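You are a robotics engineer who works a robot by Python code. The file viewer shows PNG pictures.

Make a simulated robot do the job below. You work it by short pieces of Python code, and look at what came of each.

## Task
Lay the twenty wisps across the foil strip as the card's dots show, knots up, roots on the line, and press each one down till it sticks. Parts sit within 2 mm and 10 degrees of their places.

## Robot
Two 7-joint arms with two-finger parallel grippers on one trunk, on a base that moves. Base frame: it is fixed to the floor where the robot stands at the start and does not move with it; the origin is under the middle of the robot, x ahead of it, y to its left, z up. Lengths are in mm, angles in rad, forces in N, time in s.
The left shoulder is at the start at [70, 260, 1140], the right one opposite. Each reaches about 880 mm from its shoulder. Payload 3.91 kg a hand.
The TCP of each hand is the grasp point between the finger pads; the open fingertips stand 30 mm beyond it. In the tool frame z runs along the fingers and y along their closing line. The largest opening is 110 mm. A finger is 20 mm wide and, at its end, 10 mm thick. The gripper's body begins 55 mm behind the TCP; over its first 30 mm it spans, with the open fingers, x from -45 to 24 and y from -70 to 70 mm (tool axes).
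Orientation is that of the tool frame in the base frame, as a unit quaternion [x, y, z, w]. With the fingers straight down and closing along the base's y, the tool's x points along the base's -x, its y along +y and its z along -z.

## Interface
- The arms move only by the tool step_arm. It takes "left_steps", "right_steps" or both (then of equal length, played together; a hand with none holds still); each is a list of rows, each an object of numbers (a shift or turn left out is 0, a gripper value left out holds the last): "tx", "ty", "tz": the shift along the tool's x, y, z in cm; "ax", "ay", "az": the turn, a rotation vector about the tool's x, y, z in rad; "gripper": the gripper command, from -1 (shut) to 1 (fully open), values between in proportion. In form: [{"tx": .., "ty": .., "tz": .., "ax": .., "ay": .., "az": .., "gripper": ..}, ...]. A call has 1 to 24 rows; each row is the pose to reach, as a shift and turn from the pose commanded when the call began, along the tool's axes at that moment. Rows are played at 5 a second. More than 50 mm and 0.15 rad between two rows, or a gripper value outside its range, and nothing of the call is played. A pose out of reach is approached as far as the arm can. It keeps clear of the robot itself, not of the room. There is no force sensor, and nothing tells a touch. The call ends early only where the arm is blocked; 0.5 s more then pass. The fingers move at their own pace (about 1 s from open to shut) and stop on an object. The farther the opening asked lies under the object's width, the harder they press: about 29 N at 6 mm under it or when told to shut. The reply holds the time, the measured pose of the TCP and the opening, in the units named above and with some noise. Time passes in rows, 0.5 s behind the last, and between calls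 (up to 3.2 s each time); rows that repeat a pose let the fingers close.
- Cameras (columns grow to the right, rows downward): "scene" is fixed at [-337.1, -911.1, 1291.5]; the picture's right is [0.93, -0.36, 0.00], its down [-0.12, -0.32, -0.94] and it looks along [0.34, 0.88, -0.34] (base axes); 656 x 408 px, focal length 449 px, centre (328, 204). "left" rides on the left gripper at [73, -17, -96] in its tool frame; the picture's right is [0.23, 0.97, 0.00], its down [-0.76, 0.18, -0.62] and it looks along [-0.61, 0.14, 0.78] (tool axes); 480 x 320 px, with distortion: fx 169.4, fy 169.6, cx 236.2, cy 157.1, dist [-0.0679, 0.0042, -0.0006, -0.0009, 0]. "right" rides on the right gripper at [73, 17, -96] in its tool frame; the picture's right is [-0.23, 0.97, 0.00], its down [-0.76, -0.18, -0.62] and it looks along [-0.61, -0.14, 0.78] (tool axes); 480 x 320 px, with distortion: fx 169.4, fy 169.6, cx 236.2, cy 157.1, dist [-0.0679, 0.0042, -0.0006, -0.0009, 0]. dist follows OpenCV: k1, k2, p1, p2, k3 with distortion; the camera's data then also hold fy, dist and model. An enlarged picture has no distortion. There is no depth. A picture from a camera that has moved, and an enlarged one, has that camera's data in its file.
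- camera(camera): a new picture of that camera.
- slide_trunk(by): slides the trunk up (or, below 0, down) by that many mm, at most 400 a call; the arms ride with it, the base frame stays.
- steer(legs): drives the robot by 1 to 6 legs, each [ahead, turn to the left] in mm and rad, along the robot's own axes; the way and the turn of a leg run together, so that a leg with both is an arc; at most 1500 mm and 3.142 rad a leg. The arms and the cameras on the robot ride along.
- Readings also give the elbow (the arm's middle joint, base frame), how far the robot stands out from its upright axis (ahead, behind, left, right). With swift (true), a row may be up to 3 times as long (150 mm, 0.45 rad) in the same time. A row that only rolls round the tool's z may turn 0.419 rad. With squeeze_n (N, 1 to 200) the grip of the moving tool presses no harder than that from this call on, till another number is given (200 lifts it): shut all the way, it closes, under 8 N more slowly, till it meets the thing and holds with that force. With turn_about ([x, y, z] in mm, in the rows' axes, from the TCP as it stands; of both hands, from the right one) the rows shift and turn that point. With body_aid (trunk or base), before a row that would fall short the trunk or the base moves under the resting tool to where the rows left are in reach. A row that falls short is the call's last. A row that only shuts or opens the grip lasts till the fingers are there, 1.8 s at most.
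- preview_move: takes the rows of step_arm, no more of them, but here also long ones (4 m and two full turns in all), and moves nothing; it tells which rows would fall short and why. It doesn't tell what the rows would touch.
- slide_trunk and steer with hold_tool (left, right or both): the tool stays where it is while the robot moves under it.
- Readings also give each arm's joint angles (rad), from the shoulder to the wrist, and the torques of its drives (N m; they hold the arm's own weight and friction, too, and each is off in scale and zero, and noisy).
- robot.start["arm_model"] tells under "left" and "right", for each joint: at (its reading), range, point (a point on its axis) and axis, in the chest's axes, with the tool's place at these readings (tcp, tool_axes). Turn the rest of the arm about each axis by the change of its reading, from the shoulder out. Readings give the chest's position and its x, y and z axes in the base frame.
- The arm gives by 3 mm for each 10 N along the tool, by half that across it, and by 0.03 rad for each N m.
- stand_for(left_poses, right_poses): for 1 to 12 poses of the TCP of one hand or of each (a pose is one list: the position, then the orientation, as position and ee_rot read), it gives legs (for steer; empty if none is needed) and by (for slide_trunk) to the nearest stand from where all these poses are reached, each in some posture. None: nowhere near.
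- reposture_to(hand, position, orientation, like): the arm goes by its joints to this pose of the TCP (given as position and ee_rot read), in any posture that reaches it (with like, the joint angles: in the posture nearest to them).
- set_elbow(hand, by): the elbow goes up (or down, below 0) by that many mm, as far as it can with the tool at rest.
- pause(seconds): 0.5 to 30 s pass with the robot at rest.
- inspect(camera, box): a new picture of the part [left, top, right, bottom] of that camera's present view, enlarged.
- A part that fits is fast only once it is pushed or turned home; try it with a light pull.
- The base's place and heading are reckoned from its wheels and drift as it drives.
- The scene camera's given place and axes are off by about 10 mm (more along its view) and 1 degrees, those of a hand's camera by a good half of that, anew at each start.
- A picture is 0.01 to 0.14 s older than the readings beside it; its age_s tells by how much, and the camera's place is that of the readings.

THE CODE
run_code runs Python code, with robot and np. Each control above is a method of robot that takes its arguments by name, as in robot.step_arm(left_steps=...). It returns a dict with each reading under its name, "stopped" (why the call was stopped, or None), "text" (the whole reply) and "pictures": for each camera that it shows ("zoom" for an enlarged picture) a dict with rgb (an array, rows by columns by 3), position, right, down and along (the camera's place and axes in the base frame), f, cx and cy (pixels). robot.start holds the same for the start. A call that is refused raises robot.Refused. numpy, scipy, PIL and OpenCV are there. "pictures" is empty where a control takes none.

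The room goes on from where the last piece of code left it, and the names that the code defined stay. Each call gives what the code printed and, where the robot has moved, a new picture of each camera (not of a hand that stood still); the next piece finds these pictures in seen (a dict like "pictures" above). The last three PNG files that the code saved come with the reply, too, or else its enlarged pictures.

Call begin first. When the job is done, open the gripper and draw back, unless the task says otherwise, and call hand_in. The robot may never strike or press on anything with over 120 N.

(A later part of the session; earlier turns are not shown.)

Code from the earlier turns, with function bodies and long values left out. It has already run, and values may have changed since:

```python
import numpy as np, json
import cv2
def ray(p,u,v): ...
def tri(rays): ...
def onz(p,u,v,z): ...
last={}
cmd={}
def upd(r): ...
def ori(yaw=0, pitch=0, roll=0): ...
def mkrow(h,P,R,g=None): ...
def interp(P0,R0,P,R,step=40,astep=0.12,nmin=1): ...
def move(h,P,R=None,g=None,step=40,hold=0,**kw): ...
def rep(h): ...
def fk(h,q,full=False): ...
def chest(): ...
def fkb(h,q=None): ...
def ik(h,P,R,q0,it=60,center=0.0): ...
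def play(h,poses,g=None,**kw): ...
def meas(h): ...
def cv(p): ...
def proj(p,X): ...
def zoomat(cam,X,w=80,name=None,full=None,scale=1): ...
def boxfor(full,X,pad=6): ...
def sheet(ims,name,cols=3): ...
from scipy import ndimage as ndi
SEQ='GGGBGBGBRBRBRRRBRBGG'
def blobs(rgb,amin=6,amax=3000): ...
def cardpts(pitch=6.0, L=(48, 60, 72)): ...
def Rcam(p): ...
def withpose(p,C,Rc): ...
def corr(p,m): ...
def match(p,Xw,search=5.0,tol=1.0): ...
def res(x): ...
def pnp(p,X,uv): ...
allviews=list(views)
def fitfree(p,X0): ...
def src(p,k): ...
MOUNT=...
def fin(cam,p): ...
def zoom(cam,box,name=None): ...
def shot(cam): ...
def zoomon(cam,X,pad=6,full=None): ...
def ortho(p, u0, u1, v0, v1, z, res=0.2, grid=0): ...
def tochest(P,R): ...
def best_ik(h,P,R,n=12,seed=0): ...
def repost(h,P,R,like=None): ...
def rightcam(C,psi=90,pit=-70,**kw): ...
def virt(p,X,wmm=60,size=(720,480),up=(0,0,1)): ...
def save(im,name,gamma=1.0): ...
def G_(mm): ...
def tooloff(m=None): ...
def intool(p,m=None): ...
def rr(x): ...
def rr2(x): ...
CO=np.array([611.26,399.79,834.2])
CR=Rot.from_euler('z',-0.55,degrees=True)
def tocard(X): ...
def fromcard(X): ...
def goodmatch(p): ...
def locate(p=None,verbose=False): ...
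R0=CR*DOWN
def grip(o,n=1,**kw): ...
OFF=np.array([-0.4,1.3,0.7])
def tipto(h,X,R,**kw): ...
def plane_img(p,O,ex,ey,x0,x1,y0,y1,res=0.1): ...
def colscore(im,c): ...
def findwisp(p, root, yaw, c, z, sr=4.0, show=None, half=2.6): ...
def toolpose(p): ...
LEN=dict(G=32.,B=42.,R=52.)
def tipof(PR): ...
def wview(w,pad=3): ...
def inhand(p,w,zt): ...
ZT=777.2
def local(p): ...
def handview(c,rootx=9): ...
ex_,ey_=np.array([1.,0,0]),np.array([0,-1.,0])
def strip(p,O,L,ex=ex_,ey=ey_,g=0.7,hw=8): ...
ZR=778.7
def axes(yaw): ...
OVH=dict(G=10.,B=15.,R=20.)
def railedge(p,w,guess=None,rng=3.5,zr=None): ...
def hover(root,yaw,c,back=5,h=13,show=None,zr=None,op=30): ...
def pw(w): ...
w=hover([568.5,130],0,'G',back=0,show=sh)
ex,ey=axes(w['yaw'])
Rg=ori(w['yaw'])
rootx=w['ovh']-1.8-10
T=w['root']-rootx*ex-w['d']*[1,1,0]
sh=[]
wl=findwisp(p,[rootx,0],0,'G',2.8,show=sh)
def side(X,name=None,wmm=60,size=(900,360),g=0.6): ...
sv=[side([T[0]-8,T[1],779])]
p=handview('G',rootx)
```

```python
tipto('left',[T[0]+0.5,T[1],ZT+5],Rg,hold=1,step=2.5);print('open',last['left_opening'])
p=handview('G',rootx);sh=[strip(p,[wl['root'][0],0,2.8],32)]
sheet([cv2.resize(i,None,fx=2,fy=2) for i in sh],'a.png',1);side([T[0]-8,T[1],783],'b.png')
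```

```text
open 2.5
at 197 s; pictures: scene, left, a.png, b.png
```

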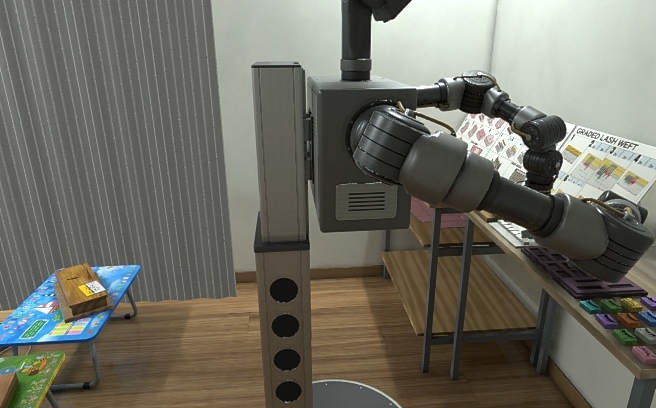

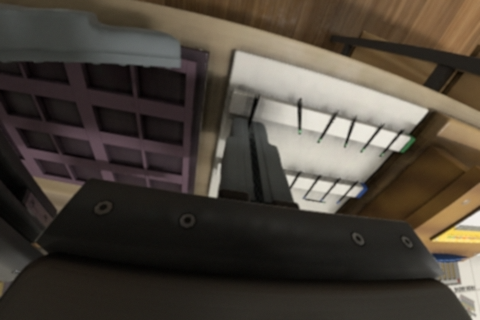

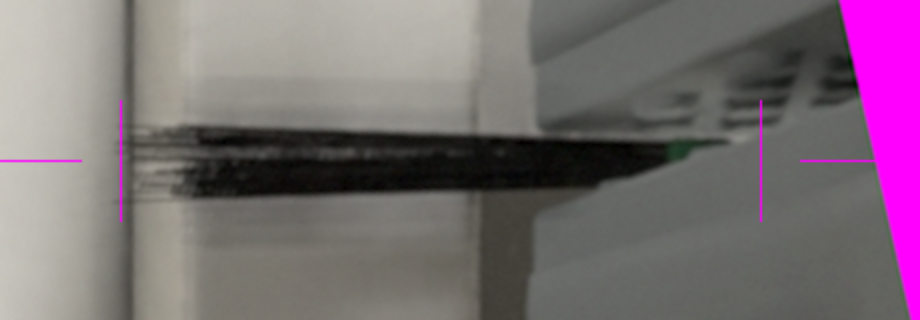

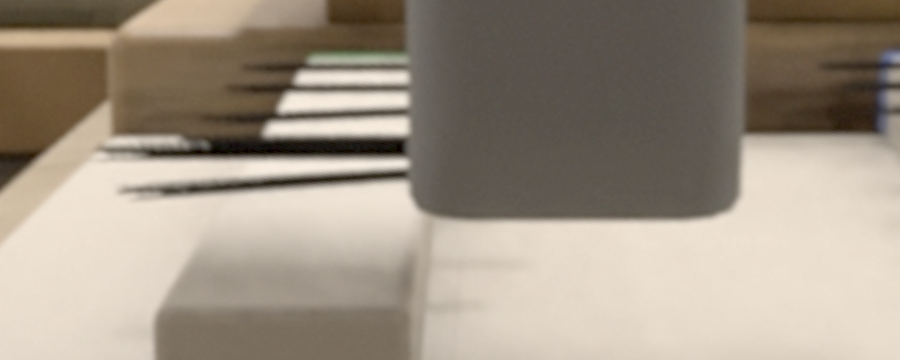

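```python
tipto('left',[T[0]+0.5,T[1]+20,810],Rg,hold=1,step=10);print('open',last['left_opening'])
v=side([T[0]-8,T[1]+20,812],'b.png',50,(1000,400));print(v['position'])
q=allviews[0];pc=corr(q,MOUNT['left']);ql=locate(pc);print(ql['n'],ql['rms'])
im,xs,ys=plane_img(ql,CO,CR.apply([1,0,0]),CR.apply([0,-1,0]),-70,10,-55,55,0.1)
prof=im.astype(float)[100:1000].mean(0)
for x in np.arange(-24,0,0.5):
    j=int(round((x+70)*10));print(x,prof[j].round(0),end='; ')
g=prof.sum(1);j=np.argmin(g[620:675])+620;print('line',xs[j])
save(im,'a.png')
```

```text
open 2.5
[564.45 -60.6  809.2 ]
40 0.05575888039920024
-24.0 [131. 127. 119.]; -23.5 [132. 128. 120.]; -23.0 [133. 129. 121.]; -22.5 [134. 130. 122.]; -22.0 [135. 131. 123.]; -21.5 [134. 130. 122.]; -21.0 [121. 118. 108.]; -20.5 [112. 111.  99.]; -20.0 [111. 110.  97.]; -19.5 [110. 109.  96.]; -19.0 [111. 109.  96.]; -18.5 [111. 109.  96.]; -18.0 [110. 108.  95.]; -17.5 [109. 108.  95.]; -17.0 [109. 108.  95.]; -16.5 [109. 108.  94.]; -16.0 [109. 108.  94.]; -15.5 [109. 108.  94.]; -15.0 [109. 108.  94.]; -14.5 [110. 109.  95.]; -14.0 [112. 110.  95.]; -13.5 [115. 110.  89.]; -13.0 [130. 116.  76.]; -12.5 [152. 129.  60.]; -12.0 [165. 136.  43.]; -11.5 [171. 140.  36.]; -11.0 [175. 143.  34.]; -10.5 [178. 146.  34.]; -10.0 [181. 148.  34.]; -9.5 [183. 150.  34.]; -9.0 [185. 152.  34.]; -8.5 [186. 153.  34.]; -8.0 [187. 155.  34.]; -7.5 [188. 155.  34.]; -7.0 [188. 156.  33.]; -6.5 [189. 156.  35.]; -6.0 [189. 157.  41.]; -5.5 [172. 142.  34.]; -5.0 [157. 128.  22.]; -4.5 [180. 149.  34.]; -4.0 [191. 158.  32.]; -3.5 [190. 156.  26.]; -3.0 [190. 156.  26.]; -2.5 [190. 157.  34.]; -2.0 [184. 153.  48.]; -1.5 [165. 139.  60.]; -1.0 [143. 123.  70.]; -0.5 [130. 115.  78.]; line -5.100000000003689
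at 198 s; pictures: scene, left, b.png, a.png
```

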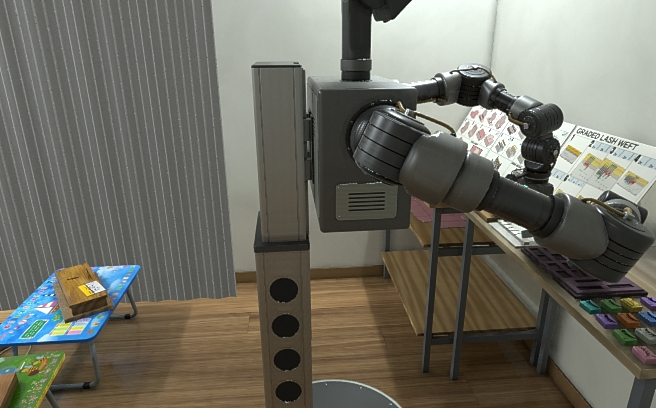

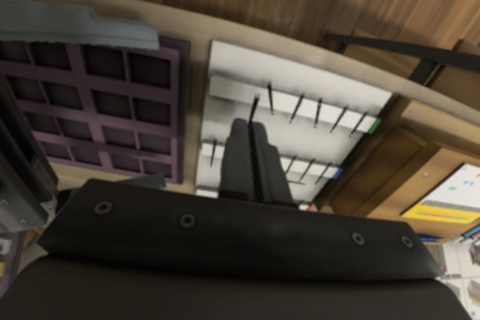

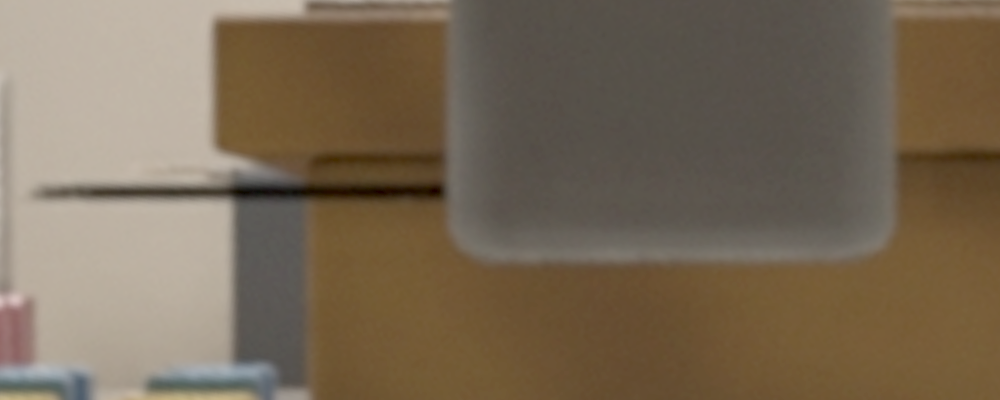

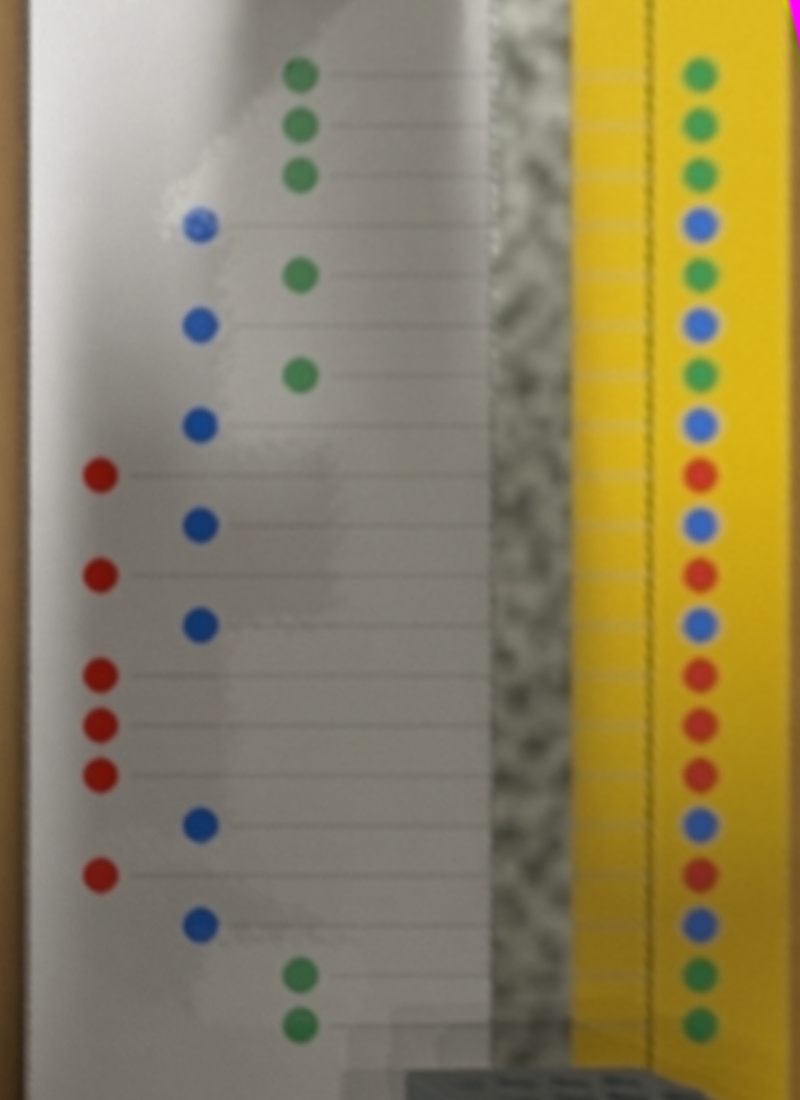

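```python
def sloty(i):return (9.5-i)*5.0
def servo(X,R=None,tol=0.35,ztol=0.35,n=8,verbose=False,gain=0.8):
    # X: wanted place of the fingertips' middle in the card frame
    R=cmd['left'][1] if R is None else R
    for k in range(n):
        q=locate();e=np.array(X)-tocard(q['tip'])
        if verbose:print('  servo',k,'err',e,'ang',q['ang'],q['n'])
        if np.abs(e[:2]).max()<tol and abs(e[2])<ztol:break
        if k<n-1:move('left',cmd['left'][0]+CR.apply(e)*(1 if np.abs(e).max()>1.2 else gain),R,hold=1)
    q['e']=e;return q
def cardz(p):return p
tipto('left',[570,170,868],Rg,step=25)
X=np.array([-5+0.75,sloty(0),0.])
tipto('left',fromcard(X+[0,0,34]),R0,step=30)
tipto('left',fromcard(X+[0,0,6])-OFF,R0,step=10,hold=1)
q=servo(X+[0,0,5],R0,0.6,0.8,verbose=True);print(last['left_opening'])
move('left',cmd['left'][0]+[0,0,-4],hold=1)
q=servo(X+[0,0,0.9],R0,verbose=True)
save(cv2.resize(q['rgb'],None,fx=2,fy=2),'a.png')
p=handview('G',rootx);sheet([cv2.resize(strip(p,[-0.75,0,3.6],32),None,fx=2,fy=2)],'b.png',1)
```

```text
servo 0 err [ 0.52 -0.35 -1.65] ang [-0.26  0.15  0.16] 37
  servo 1 err [-0.82  0.63  0.23] ang [-0.27  0.14  0.15] 37
  servo 2 err [ 0.01  0.17 -0.29] ang [-0.27  0.13  0.17] 37
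2.5
  servo 0 err [ 0.04  0.22 -0.13] ang [-0.27  0.18  0.18] 35
at 205 s; pictures: scene, left, a.png, b.png
```

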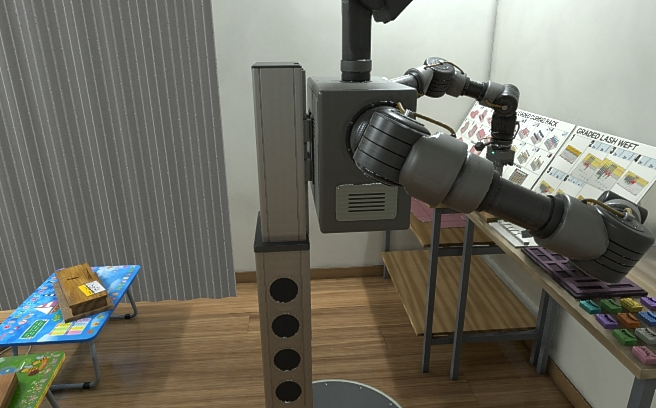

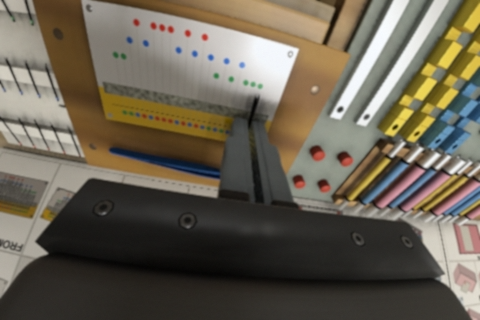

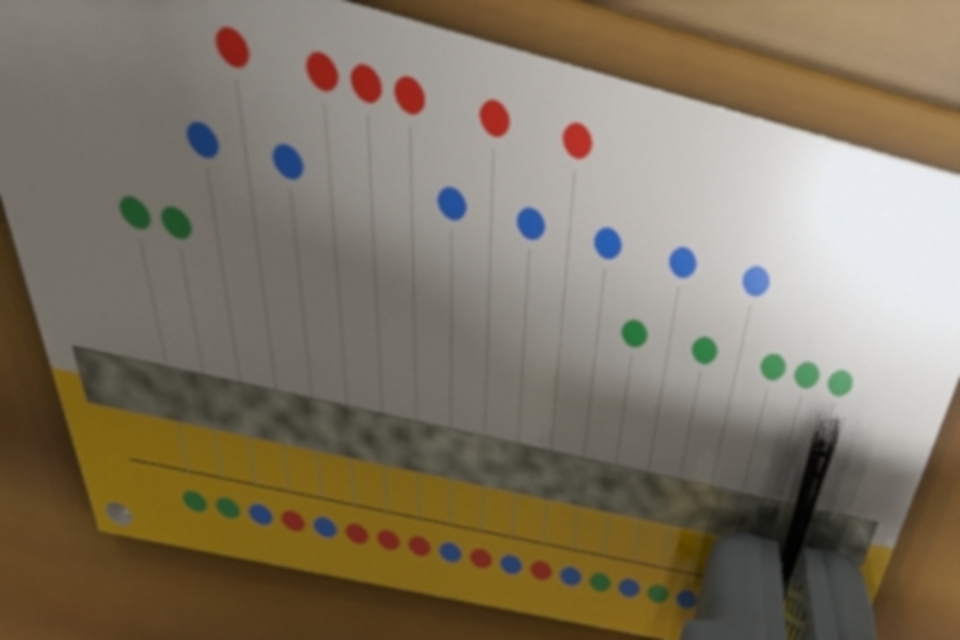

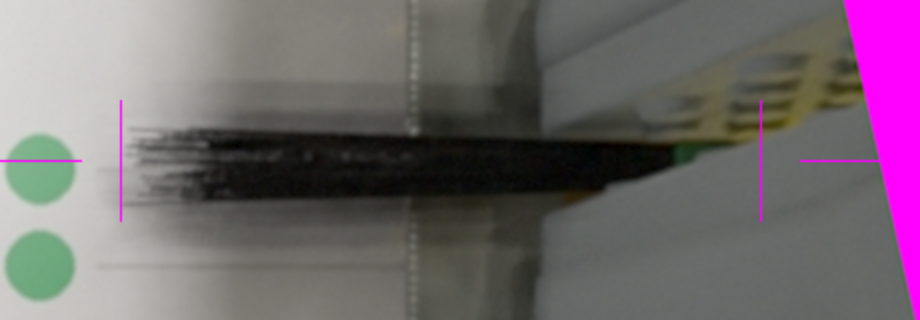

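```python
def cardview(i,c=None):
    # picture located against the dots, in the card frame
    q=locate();return q
def incard(q):
    return withpose(q,tocard(q['position']),CR.inv().as_matrix()@Rcam(q))
def closeup(q,i,full=None):
    # a 6x picture of place i, with the pose that the dots gave
    L=LEN[SEQ[i]];y=sloty(i)
    X=np.array([[a,b,0.] for a in(2,-L-10) for b in(y-8,y+8)])
    full=incard(withpose(shot('left'),q['position'],Rcam(q)))
    p=zoom('left',boxfor(full,X,2));return withpose(p,full['position'],Rcam(full))
def placed(i,q=None,show=None,guess=None,yaw=0):
    q=locate() if q is None else q
    p=closeup(q,i);w=findwisp(p,guess if guess is not None else [-5,sloty(i)],yaw,SEQ[i],0.7,sr=3.0,show=None,half=2.4)
    if show is not None:show.append(strip(p,[-5,sloty(i),0.6],LEN[SEQ[i]]))
    if w:
        ex,ey=axes(w['yaw']);w['err']=w['root'][:2]-[-5,sloty(i)];w['tiperr']=(w['root']-LEN[SEQ[i]]*ex)[1]-sloty(i)
    return w
move('left',cmd['left'][0]+[0,0,-0.7],hold=1);q=locate(verbose=True)
grip(9,squeeze_n=200);print(last['left_opening']);q=locate(verbose=True)
sh=[];w=placed(0,q,sh);pw(w)
move('left',cmd['left'][0]+[0,0,6],hold=1,step=3);grip(24)
w=placed(0,None,sh);pw(w)
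sheet([cv2.resize(i,None,fx=2,fy=2) for i in sh],'a.png',1)
```

```text
tip(card) [-4.3  47.23  0.34] ang [-0.26  0.15  0.18] n 37 rms 0.03 | -cmd [-0.33  0.88  1.2 ] -meas [1.26 0.21 1.34] -pic [-0.21  0.28  0.24]
9.1
tip(card) [-4.1  47.16  0.31] ang [-0.25  0.17  0.16] n 36 rms 0.05 | -cmd [-0.13  0.8   1.17] -meas [1.22 0.28 1.31] -pic [-0.19  0.22  0.23]
{'root': array([-4.76, 46.35,  0.7 ]), 'yaw': np.float64(-1.16), 'n': np.int64(21), 'knot': np.int64(804), 'c': 'G', 'err': array([ 0.24, -1.15]), 'tiperr': np.float64(-0.5)}
{'root': array([-4.68, 46.35,  0.7 ]), 'yaw': np.float64(-1.1), 'n': np.int64(21), 'knot': np.int64(828), 'c': 'G', 'err': array([ 0.32, -1.15]), 'tiperr': np.float64(-0.54)}
at 207 s; pictures: scene, left, a.png
```

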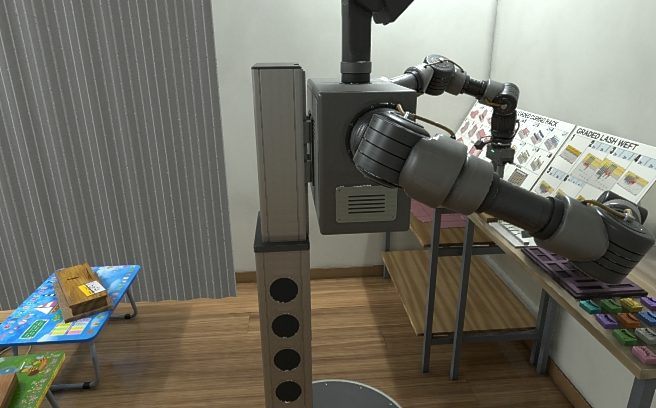

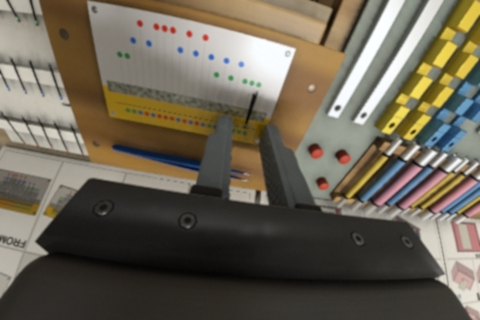

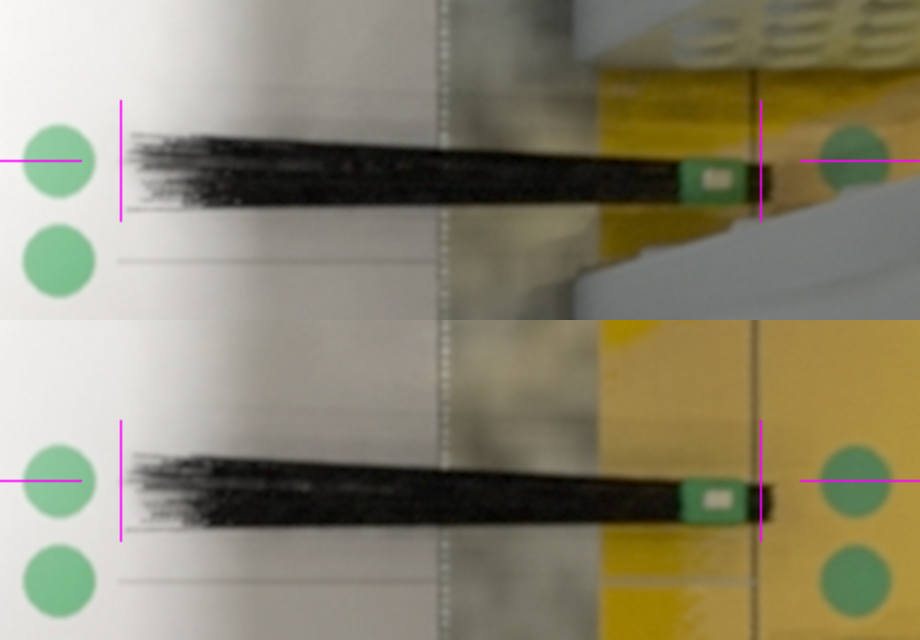

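```python
op=last['left_opening'];print(op)
yw=46.6
X=np.array([-17,yw-1.5-1.5+op/2,3.0])
q=locate();move('left',cmd['left'][0]+CR.apply(X-tocard(q['tip'])),hold=1);q=servo(X,tol=0.6,ztol=0.6)
move('left',cmd['left'][0]+[0,0,-3.0+q['e'][2]-0.6],hold=1);q=locate(verbose=True)
sh=[]
for k in range(8):
    move('left',cmd['left'][0]+CR.apply([0,0.5,0]),hold=1);q=locate()
    w=placed(0,q,sh);print('pad y %.2f z %.2f'%(tocard(q['tip'])[1]-op/2,tocard(q['tip'])[2]),end=' ');pw(w)
    if w is None or (w['err'][1]+w['tiperr'])/2>-0.35:break
sheet(sh,'a.png',2)
```

```text
24.0
tip(card) [-17.38  55.09   0.3 ] ang [-0.29  0.1   0.17] n 35 rms 0.04 | -cmd [-1.19  0.73  1.63] -meas [1.54 0.96 0.5 ] -pic [0.17 1.27 0.01]
pad y 43.09 z 0.29 {'root': array([-4.91, 46.41,  0.7 ]), 'yaw': np.float64(-0.94), 'n': np.int64(21), 'knot': np.int64(555), 'c': 'G', 'err': array([ 0.09, -1.09]), 'tiperr': np.float64(-0.57)}
pad y 43.24 z 0.27 {'root': array([-4.93, 46.42,  0.7 ]), 'yaw': np.float64(-0.89), 'n': np.int64(20), 'knot': np.int64(561), 'c': 'G', 'err': array([ 0.07, -1.08]), 'tiperr': np.float64(-0.59)}
pad y 43.24 z 0.24 {'root': array([-4.84, 46.44,  0.7 ]), 'yaw': np.float64(-0.88), 'n': np.int64(20), 'knot': np.int64(571), 'c': 'G', 'err': array([ 0.16, -1.06]), 'tiperr': np.float64(-0.58)}
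pad y 44.14 z 0.25 {'root': array([-5.01, 46.71,  0.7 ]), 'yaw': np.float64(0.05), 'n': np.int64(21), 'knot': np.int64(377), 'c': 'G', 'err': array([-0.01, -0.79]), 'tiperr': np.float64(-0.82)}
pad y 44.99 z 0.30 None
at 211 s; pictures: scene, left, a.png
```

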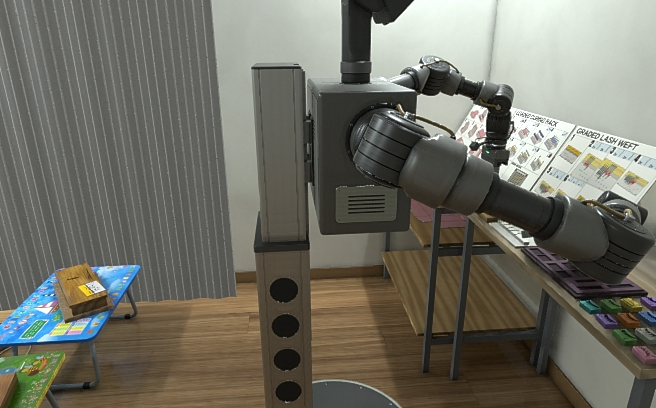

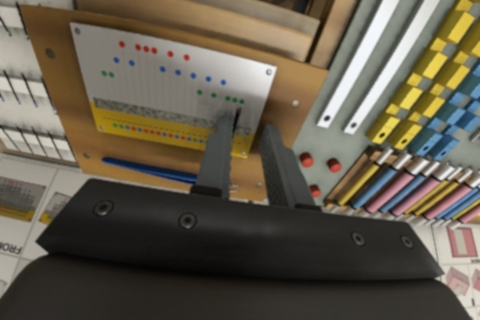

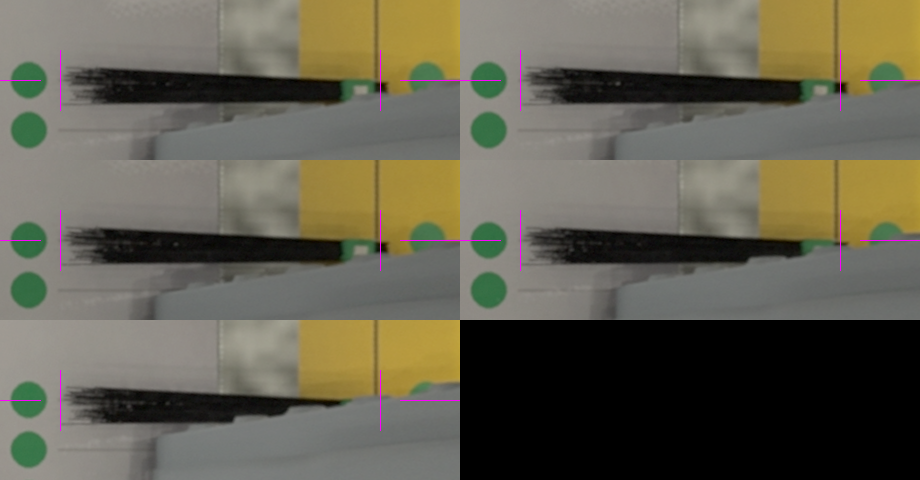

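```python
move('left',cmd['left'][0]+CR.apply([0,-2,0]),hold=0);move('left',cmd['left'][0]+[0,0,5],hold=1,step=3)
grip(50);op=last['left_opening'];print(op)
X=np.array([-19,43.6+op/2,3.0])
q=locate();move('left',cmd['left'][0]+CR.apply(X-tocard(q['tip'])),hold=1);q=servo(X,tol=0.6,ztol=0.6)
move('left',cmd['left'][0]+[0,0,-3.0+q['e'][2]-0.2],hold=1);q=locate(verbose=True)
sh=[]
for k in range(10):
    move('left',cmd['left'][0]+CR.apply([0,0.4,0]),hold=1);q=locate()
    w=placed(0,q,sh);print('pad y %.2f z %.2f'%(tocard(q['tip'])[1]-op/2,tocard(q['tip'])[2]),end=' ');pw(w)
    if w is None or (w['err'][1]+w['tiperr'])/2>-0.4:break
sheet(sh,'a.png',2)
```

```text
50.0
tip(card) [-18.88  67.99   0.65] ang [-0.31  0.14  0.17] n 34 rms 0.05 | -cmd [-0.26  0.91  2.01] -meas [0.57 1.36 1.25] -pic [0.13 0.01 0.12]
pad y 42.92 z 0.26 {'root': array([-4.61, 46.54,  0.7 ]), 'yaw': np.float64(-1.25), 'n': np.int64(21), 'knot': np.int64(861), 'c': 'G', 'err': array([ 0.39, -0.96]), 'tiperr': np.float64(-0.27)}
pad y 43.52 z 0.30 {'root': array([-4.55, 46.51,  0.7 ]), 'yaw': np.float64(-1.28), 'n': np.int64(21), 'knot': np.int64(866), 'c': 'G', 'err': array([ 0.45, -0.99]), 'tiperr': np.float64(-0.28)}
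pad y 44.03 z 0.26 {'root': array([-4.46, 46.46,  0.7 ]), 'yaw': np.float64(-1.23), 'n': np.int64(21), 'knot': np.int64(864), 'c': 'G', 'err': array([ 0.54, -1.04]), 'tiperr': np.float64(-0.36)}
pad y 44.99 z 0.29 {'root': array([-4.57, 46.5 ,  0.7 ]), 'yaw': np.float64(-1.13), 'n': np.int64(21), 'knot': np.int64(855), 'c': 'G', 'err': array([ 0.43, -1.  ]), 'tiperr': np.float64(-0.36)}
pad y 44.79 z 0.24 {'root': array([-4.56, 46.5 ,  0.7 ]), 'yaw': np.float64(-1.17), 'n': np.int64(21), 'knot': np.int64(873), 'c': 'G', 'err': array([ 0.44, -1.  ]), 'tiperr': np.float64(-0.35)}
pad y 45.13 z 0.27 {'root': array([-4.53, 46.47,  0.7 ]), 'yaw': np.float64(-1.16), 'n': np.int64(21), 'knot': np.int64(866), 'c': 'G', 'err': array([ 0.47, -1.03]), 'tiperr': np.float64(-0.38)}
pad y 45.89 z 0.24 {'root': array([-4.48, 46.73,  0.7 ]), 'yaw': np.float64(-1.26), 'n': np.int64(21), 'knot': np.int64(903), 'c': 'G', 'err': array([ 0.52, -0.77]), 'tiperr': np.float64(-0.07)}
pad y 45.87 z 0.21 {'root': array([-4.51, 46.75,  0.7 ]), 'yaw': np.float64(-1.22), 'n': np.int64(21), 'knot': np.int64(907), 'c': 'G', 'err': array([ 0.49, -0.75]), 'tiperr': np.float64(-0.07)}
pad y 45.89 z 0.26 {'root': array([-4.55, 46.79,  0.7 ]), 'yaw': np.float64(-1.29), 'n': np.int64(21), 'knot': np.int64(908), 'c': 'G', 'err': array([ 0.45, -0.71]), 'tiperr': np.float64(0.01)}
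at 221 s; pictures: scene, left, a.png
```

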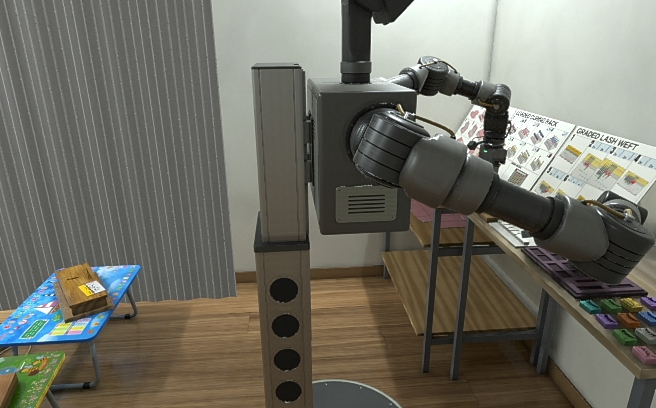

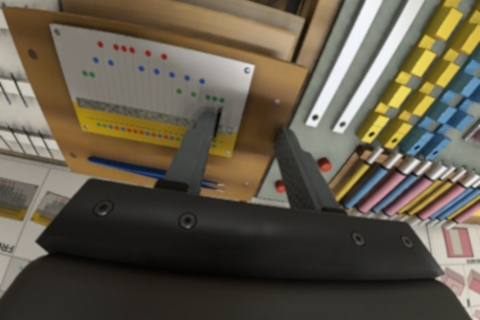

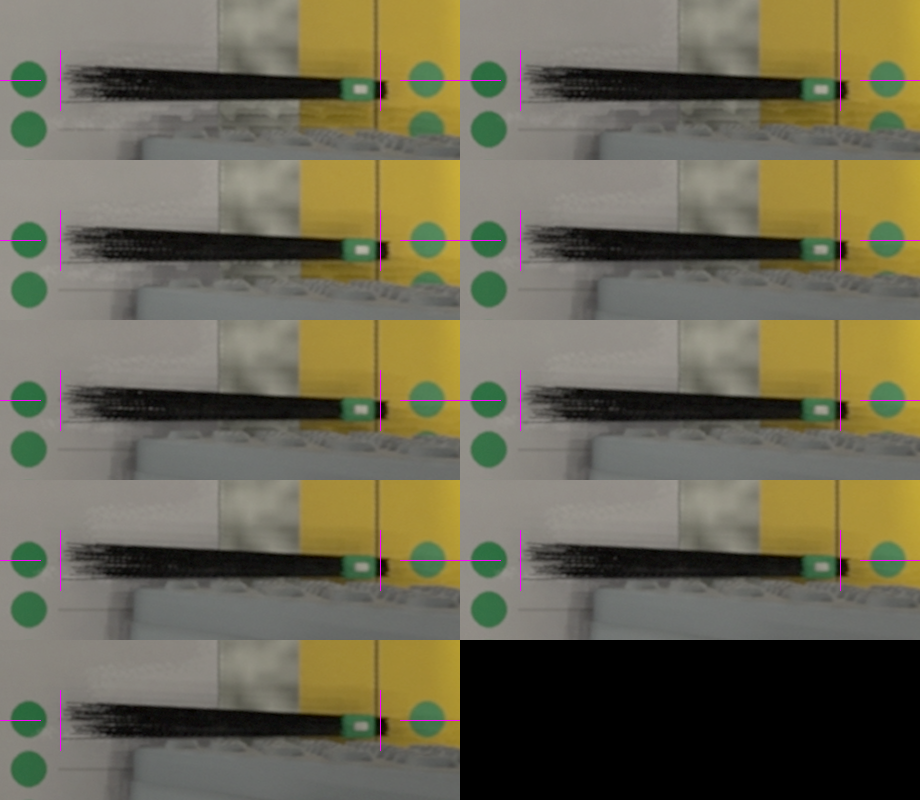

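```python
move('left',cmd['left'][0]+CR.apply([0,-2.5,0]),hold=0);move('left',cmd['left'][0]+[0,0,6],hold=1,step=3)
sh=[];w_before=placed(0,None,sh);pw(w_before)
def rc(C,psi=90,pit=-70):
    R=ori(psi,pit);return np.array(C,float)-R.apply([73,17,-96]),R
for C in([590,200,848],[590,230,848],[590,260,848],[570,280,848]):
    print(C,robot.preview_move(right_steps=[mkrow('right',*rc([580,0,860])),mkrow('right',*rc(C))])['text'])
```

```text
{'root': array([-4.54, 46.81,  0.7 ]), 'yaw': np.float64(-1.28), 'n': np.int64(21), 'knot': np.int64(865), 'c': 'G', 'err': array([ 0.46, -0.69]), 'tiperr': np.float64(0.02)}
[590, 200, 848] right hand would fall short: row 2 (row 2: joint 2 at its end (1 is at the shoulder); short by 10.0 mm and 0.0 rad; the last pose is in reach with the trunk moved by -50.0 mm; with body_aid the robot looks for a place from which the rows are in reach)
[590, 230, 848] right hand would fall short: row 2 (row 2: joint 2 at its end (1 is at the shoulder); short by 41.0 mm and 0.0 rad; no clear posture reaches the last pose from here; it does with the base 100.0 mm ahead and 0.0 to the left; with body_aid the robot looks for a place from which the rows are in reach)
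[590, 260, 848] right hand would fall short: row 2 (row 2: joint 2 at its end (1 is at the shoulder); short by 70.0 mm and 0.0 rad; no clear posture reaches the last pose from here; it does with the base 100.0 mm ahead and 0.0 to the left and the trunk moved by -150.0; with body_aid the robot looks for a place from which the rows are in reach)
[570, 280, 848] right hand would fall short: row 2 (row 2: joint 2 at its end (1 is at the shoulder); short by 75.0 mm and 0.0 rad; no clear posture reaches the last pose from here; it does with the base 100.0 mm ahead and 0.0 to the left and the trunk moved by -150.0; with body_aid the robot looks for a place from which the rows are in reach)
at 222 s; pictures: scene, left, 657_zoom.png, 659_zoom.png
```

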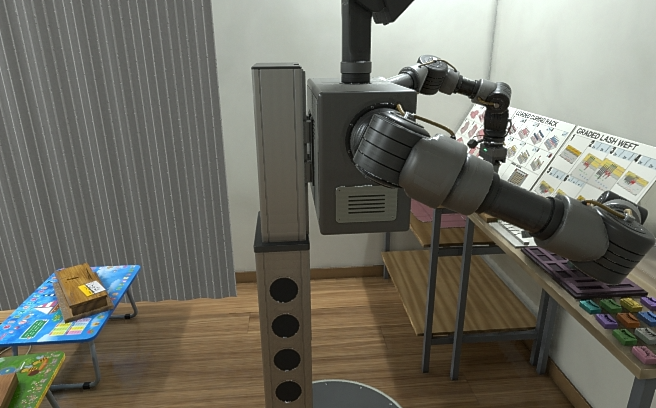

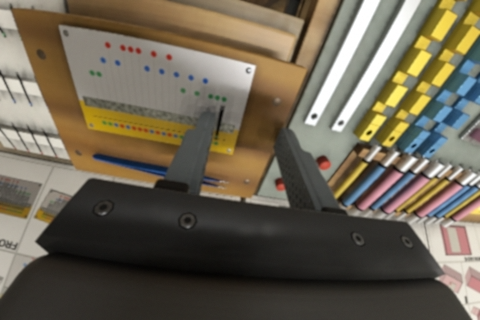

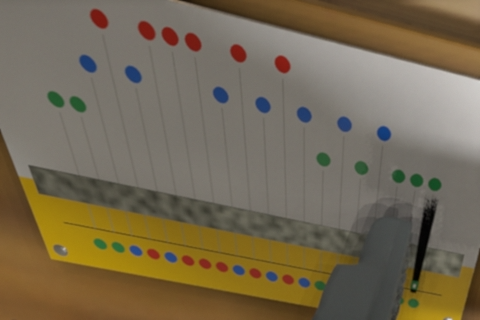

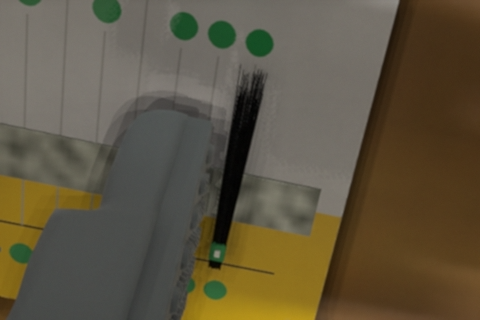

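```python
move('left',cmd['left'][0]+[0,0,12],hold=0);grip(0,squeeze_n=200)
rightcam([580,-20,870],pit=-70);rightcam([590,165,870]);rightcam([590,165,850],hold=2);rep('right')
Xw0=fromcard([-21,47.5,0.5])
vb=side(Xw0,None,60,(1200,240),0.8)
def goto(X,R=None,**kw):
    q=locate();return move('left',cmd['left'][0]+CR.apply(np.array(X,float)-tocard(q['tip'])),R,hold=1,**kw)
goto([-17,45.3,4]);q=servo([-17,45.3,3.5],tol=0.6,ztol=0.6)
z0=cmd['left'][0][2]-tocard(q['tip'])[2]
for z in(1.2,0.6,0,-1,-2):
    P=cmd['left'][0].copy();P[2]=z0+z;move('left',P,hold=2);print(z,last['left_joint torques'],end=' ');q=locate(verbose=True)
vp=side(Xw0,None,60,(1200,240),0.8)
upd(robot.pause(seconds=1.5));q=locate(verbose=True)
P[2]=z0+3;move('left',P,hold=0,step=1.5);P[2]=z0+16;move('left',P,hold=1)
va=side(Xw0,None,60,(1200,240),0.8)
sheet([vb,vp,va],'a.png',1)
goto([-5,47.5+20,8]);grip(50)
w=placed(0,None,sh);pw(w)
sheet([cv2.resize(i,None,fx=2,fy=2) for i in sh],'b.png',1)
```

```text
right meas [606.5  281.63 886.  ] err [-0.5   1.45  0.24] rot err(deg) [ 0.05 -0.19  0.18] open 110.1 t 227.4
1.2 [23.72, -3.4, 7.02, -1.36, 0.0, -0.02, -0.14] tip(card) [-16.12  46.23   1.41] ang [-0.3   0.11  0.19] n 37 rms 0.04 | -cmd [-0.09  1.86  2.3 ] -meas [0.01 1.19 1.01] -pic [0.1  1.03 0.04]
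0.6 [22.56, -3.92, 6.52, -0.88, 0.18, 0.31, -0.1] tip(card) [-16.2   45.9    1.36] ang [-0.24  0.06  0.23] n 37 rms 0.04 | -cmd [-0.18  1.52  2.85] -meas [0.1  1.36 1.06] -pic [-0.22  1.06 -0.07]
0 [22.25, -2.82, 6.61, -1.39, 0.27, -0.13, -0.12] tip(card) [-16.13  45.27   1.33] ang [-0.28  0.08  0.17] n 37 rms 0.05 | -cmd [-0.11  0.89  3.42] -meas [1.05 2.5  1.43] -pic [-0.07  0.94 -0.04]
-1 [20.87, -2.76, 5.74, -0.85, 0.01, 0.17, -0.14] tip(card) [-16.31  44.99   1.23] ang [-0.28  0.04  0.19] n 37 rms 0.04 | -cmd [-0.3   0.61  4.32] -meas [0.66 2.39 1.33] -pic [-0.03  0.45 -0.34]
-2 [19.12, -2.32, 5.34, 0.25, -0.11, 0.36, -0.12] tip(card) [-16.35  44.78   1.21] ang [-0.21 -0.14  0.19] n 37 rms 0.04 | -cmd [-0.33  0.4   5.3 ] -meas [0.8  2.44 1.41] -pic [-0.17  1.73 -0.51]
tip(card) [-16.2   44.12   1.2 ] ang [-0.29 -0.17  0.16] n 36 rms 0.03 | -cmd [-0.19 -0.25  5.29] -meas [0.31 0.8  2.2 ] -pic [-0.15  1.59 -0.52]
{'root': array([-4.72, 46.86,  0.7 ]), 'yaw': np.float64(-1.22), 'n': np.int64(21), 'knot': np.int64(817), 'c': 'G', 'err': array([ 0.28, -0.64]), 'tiperr': np.float64(0.04)}
at 239 s; pictures: scene, right, left, a.png, b.png
```

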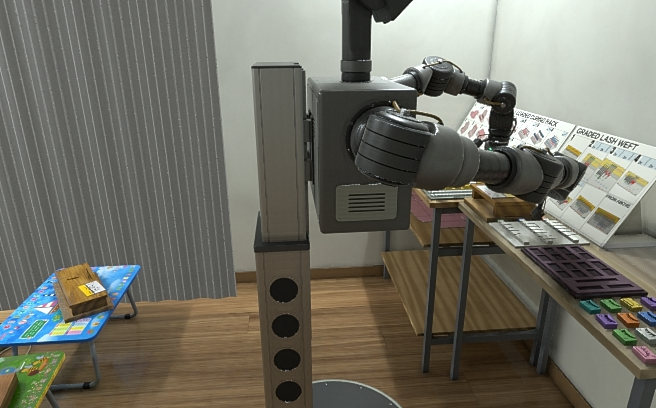

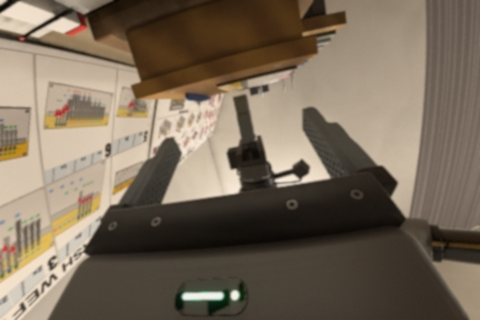

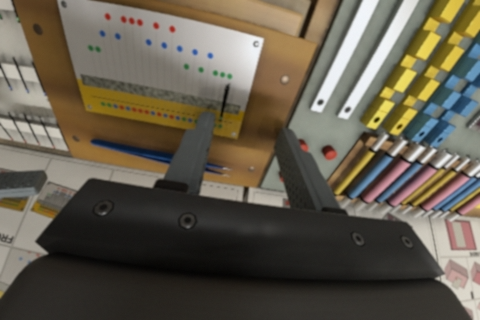

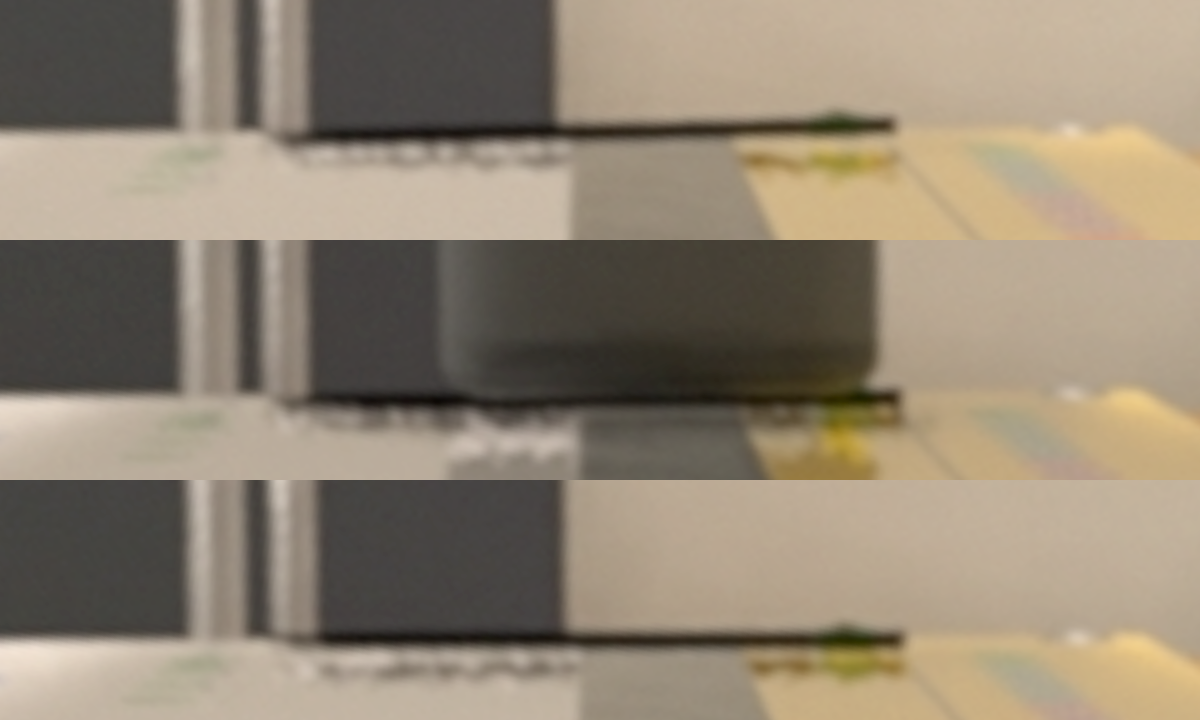

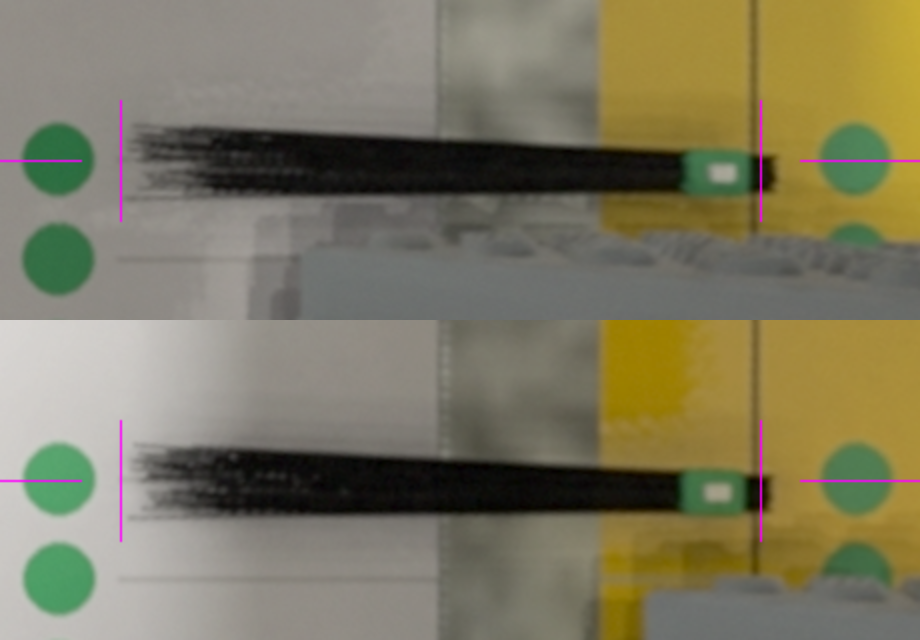

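```python
ZR=779.0;ZHI=868
def tipcmd():return tipof(cmd['left'])
def lift_to(z,step=20,**kw):
    X=tipcmd();X[2]=z;return tipto('left',X,cmd['left'][1],step=step,**kw)
def offs():
    a=tipof(toolpose(shot('left')))-tipcmd();b=tipof(meas('left'))-tipcmd();return a,b
def look_wisp(root,yaw,c,show=None,zr=None,guess=None):
    zr=ZR if zr is None else zr
    w0=dict(root=np.array([root[0],root[1],zr+0.8]),yaw=yaw,c=c)
    p=wview(w0,4);w=findwisp(p,root,yaw,c,zr+0.8,show=show)
    if w is None:return None
    w['d']=tipof(toolpose(p))-tipcmd();w['dm']=tipof(meas('left'))-tipcmd();w['ovh'],w['es']=railedge(p,w,guess,zr=zr);w['p']=p
    if show is not None:
        x=int((LEN[c]+6-w['ovh'])*10);cv2.line(show[-1],(x,0),(x,25),(0,255,255),1)
    return w
CLR=dict(G=2.0,B=2.5,R=3.0)
def approach(c,root,yaw=-0.5,depth=1.8,op=12,show=None,guess=None):
    X=tipcmd();rootx=(OVH[c] if guess is None else guess)-CLR[c]-10;ex,ey=axes(yaw)
    H=np.array([root[0],root[1],0])-rootx*ex
    if np.linalg.norm(X[:2]-H[:2])>15:
        if X[2]<ZHI-3:lift_to(ZHI)
        tipto('left',[H[0],H[1],ZHI],ori(yaw),g=G_(op),step=40,squeeze_n=200)
    dz=[]
    tipto('left',[H[0],H[1],ZR+14],ori(yaw),g=G_(op),step=25,hold=2,squeeze_n=200)
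    for h in(8,4):
        w=look_wisp(root,yaw,c,None if h==8 else show,guess=guess);assert w is not None,'wisp not found'
        dz+=[w['d'][2],w['dm'][2]+0.6];root=w['root'];yaw=w['yaw'];ex,ey=axes(yaw)
        rootx=w['ovh']-CLR[c]-10-abs(np.tan(np.radians(yaw+0.5)))*15
        T=w['root']-rootx*ex-w['d'];tipto('left',[T[0],T[1],ZR+h-np.mean(dz)],ori(yaw),hold=1)
    w=look_wisp(root,yaw,c,None,guess=guess);dz+=[w['d'][2],w['dm'][2]+0.6]
    T=w['root']-rootx*ex-w['d'];w['T']=np.array([T[0],T[1],ZR-depth-np.mean(dz)]);w['rootx']=rootx;w['depth']=depth;w['R']=ori(yaw)
    print('wisp',c,w['root'],'yaw %.1f ovh %.1f rootx %.1f'%(yaw,w['ovh'],rootx),'dz',np.array(dz),'open',last['left_opening'])
    return w
def descend(w,show=None):
    tipto('left',w['T'],w['R'],hold=1,step=3)
    p=handview(w['c'],w['rootx']);wl=findwisp(p,[w['rootx'],0],0,w['c'],w['depth']+0.8,show=show)
    a,b=offs();print('down: pic z %.1f meas z %.1f'%((a+tipcmd())[2],(b+tipcmd())[2]),'local',None if wl is None else(wl['root'],round(wl['yaw'],1)))
    w['wl']=wl;return w
def gentle(tries=6,lim=2.25):
    for k in range(tries):
        grip(2.15,squeeze_n=2);a=last['left_opening'];upd(robot.pause(seconds=0.8));b=last['left_opening']
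        if b>4:upd(robot.pause(seconds=1.5));a=b=last['left_opening']
        print('  close',a,b)
        if a<=lim and b<3.0:return True
        if k<tries-1:grip(8,squeeze_n=200)
    return False
def inhand_strip(w,z=None,rx=None):
    z=w['depth']+0.8 if z is None else z;rx=w['wl']['root'][0] if rx is None else rx
    p=handview(w['c'],w['rootx']);return strip(p,[rx,0,z],LEN[w['c']])
lift_to(ZHI)
rightcam([580,100,890]);rightcam([570,-110,890],hold=1)
sh=[];w=approach('G',[568.5,242.3],show=sh);descend(w,sh)
ok=gentle();sh.append(inhand_strip(w))
if ok:
    lift_to(ZR+4,step=2.5,hold=1);sh.append(inhand_strip(w));print(last['left_opening'])
sheet([cv2.resize(i,None,fx=1.5,fy=1.5) for i in sh],'a.png',2)
```

```text
wisp G [567.91 240.69 779.8 ] yaw -0.4 ovh 9.2 rootx -2.8 dz [ 2.22  0.7   1.61  0.86  0.87 -0.25] open 12.3
down: pic z 777.2 meas z 776.8 local (array([-2.31, -0.95,  2.6 ]), np.float64(-0.1))
  close 2.6 2.6
  close 1.8 2.4
2.4
at 254 s; pictures: scene, right, left, a.png
```

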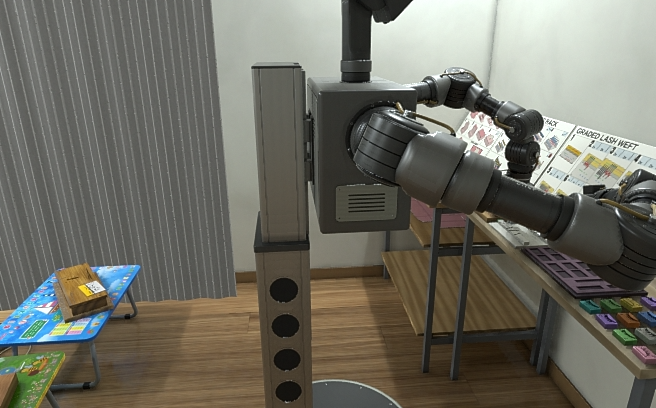

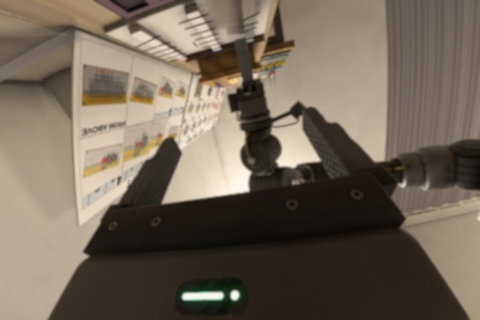

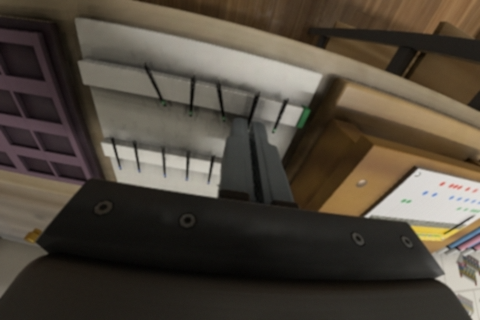

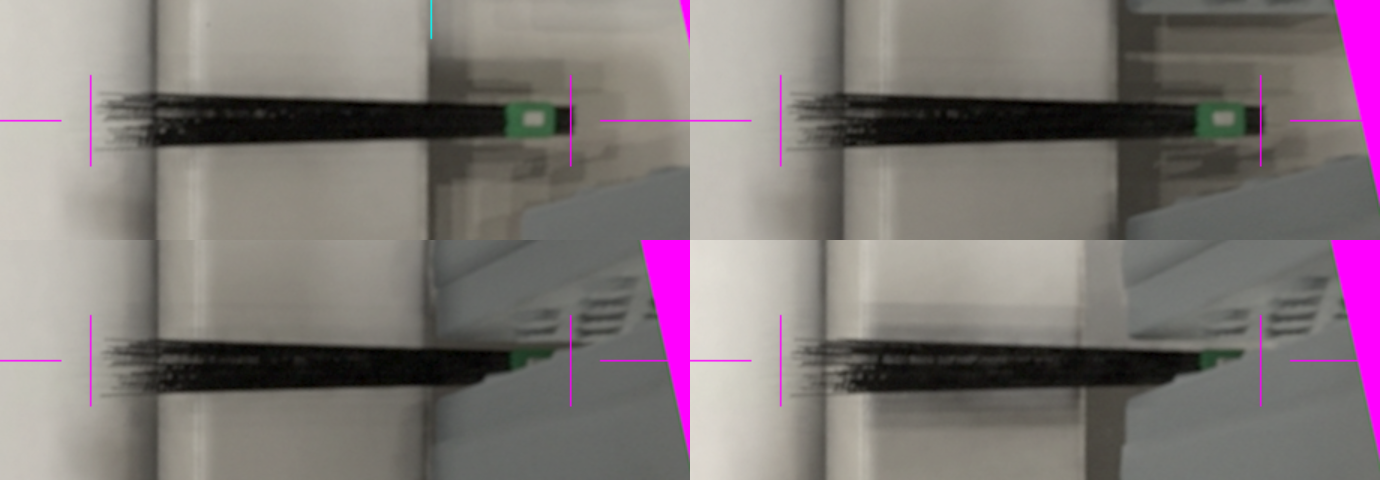

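```python
ST=np.array([585,150,890.])
def station(w,name=None):
    if tipcmd()[2]<ZHI-3:lift_to(ZHI,step=15)
    tipto('left',ST,ori(-0.5),step=30,hold=2)
    L=LEN[w['c']];X=ST+[-16,0,2]
    f=shot('right');pr=zoomat('right',X,80,full=f);v=virt(pr,X,80,(800,240));g=v['rgb'].astype(float).mean(2)
    g=ndi.gaussian_filter(g,1.0)
    # the finger: its sides and bottom
    row=g[20:60].mean(0);d=ndi.gaussian_filter1d(row,1.5,order=1);xl=380+d[380:540].argmin();xr=xl+170+d[xl+170:xl+250].argmax()
    rows=[];cols=np.arange(xl+45,xr-45,10)
    for c_ in cols:
        d=ndi.gaussian_filter1d(g[:,c_-5:c_+5].mean(1),1.5,order=1);k=70+d[70:200].argmax();rows.append(k+0.5*(d[k-1]-d[k+1])/(d[k-1]-2*d[k]+d[k+1]))
    cb=np.polyfit(cols,rows,1);sc=(xr-xl)/20.7*0.96;xc=(xl+xr)/2;yb=np.polyval(cb,xc)
    rx=w['wl']['root'][0];pts=[]
    for c_ in np.arange(int(xl-12),int(xc+(rx-L+6)*sc),-8):
        pr_=g[:,c_-3:c_+4].mean(1);a,b=int(max(yb-75,12)),int(min(yb+60,225));dd=ndi.median_filter(pr_,31)-pr_;k=a+dd[a:b].argmax()
        if dd[k]>15:
            ww=np.maximum(dd[k-8:k+9]-0.3*dd[k],0);pts.append(((c_-xc)/sc,(yb-(ww*np.arange(k-8,k+9)).sum()/ww.sum())/sc))
    im=(255*(v['rgb']/255.)**0.7).astype(np.uint8);w['side']=im
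    if len(pts)<4:print('NO WISP SEEN');w['h']=None;return w
    P_=np.array(pts);co=np.polyfit(P_[:,0],P_[:,1],1)
    w['h']=np.polyval(co,-10);w['slope']=np.degrees(np.arctan(co[0]))
    print('station: centre %.2f mm above the tips, slope %.1f deg, n %d, fit %.2f, sc %.2f, finger slope %.1f, open %.1f'%(w['h'],w['slope'],len(P_),np.abs(np.polyval(co,P_[:,0])-P_[:,1]).max(),sc,np.degrees(cb[0]),last['left_opening']))
    return w
def knotedge(w):
    # root's place along the fingers, from the near edge of the knot at the measured height
    c=w['c'];p=handview(c,w['rootx']);rx=w['wl']['root'][0];z=w['h']+0.45
    im,xs,ys=plane_img(p,np.array([0,0,z]),ex_,ey_,rx-9,rx+1,-1.0,0.6,0.05)
    s=colscore(im,c).max(0);k=np.where(s>0)[0]
    w['strip']=strip(p,[rx,0,z],LEN[c])
    pred=rx-(z-w['depth']-0.8)*(rx+64.3)/118
    got=xs[k[0]]+4.35 if len(k) else None
    g=plane_img(p,np.array([0,0,z-0.2]),ex_,ey_,rx-LEN[c]+5,-11.5,-4,4,0.05);gg=g[0].astype(float).mean(2);yc=[]
    for j in range(0,gg.shape[1]-20,20):
        pr_=gg[:,j:j+20].mean(1);m=pr_<pr_.min()+0.45*(np.percentile(pr_,80)-pr_.min());yc.append((g[1][j+10],-g[2][m].mean()))
    co=np.polyfit(*np.array(yc).T,1)
    print('root x: from pre-grip %.2f, from knot %s; y at root %.2f, yaw %.1f'%(pred,None if got is None else round(got,2),np.polyval(co,rx),np.degrees(co[0])))
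    w['rx']=got if got is not None and abs(got-pred)<1.5 else pred;w['ry']=np.polyval(co,rx);w['ryaw']=np.degrees(co[0]);return w
station(w);knotedge(w)
sheet([w['side'],cv2.resize(w['strip'],None,fx=1.5,fy=1.5)],'a.png',1)
```

```text
station: centre 1.36 mm above the tips, slope 0.3 deg, n 21, fit 0.01, sc 10.11, finger slope -0.1, open 2.4
root x: from pre-grip -1.90, from knot -4.81; y at root 0.33, yaw 1.3
at 257 s; pictures: scene, left, a.png
```

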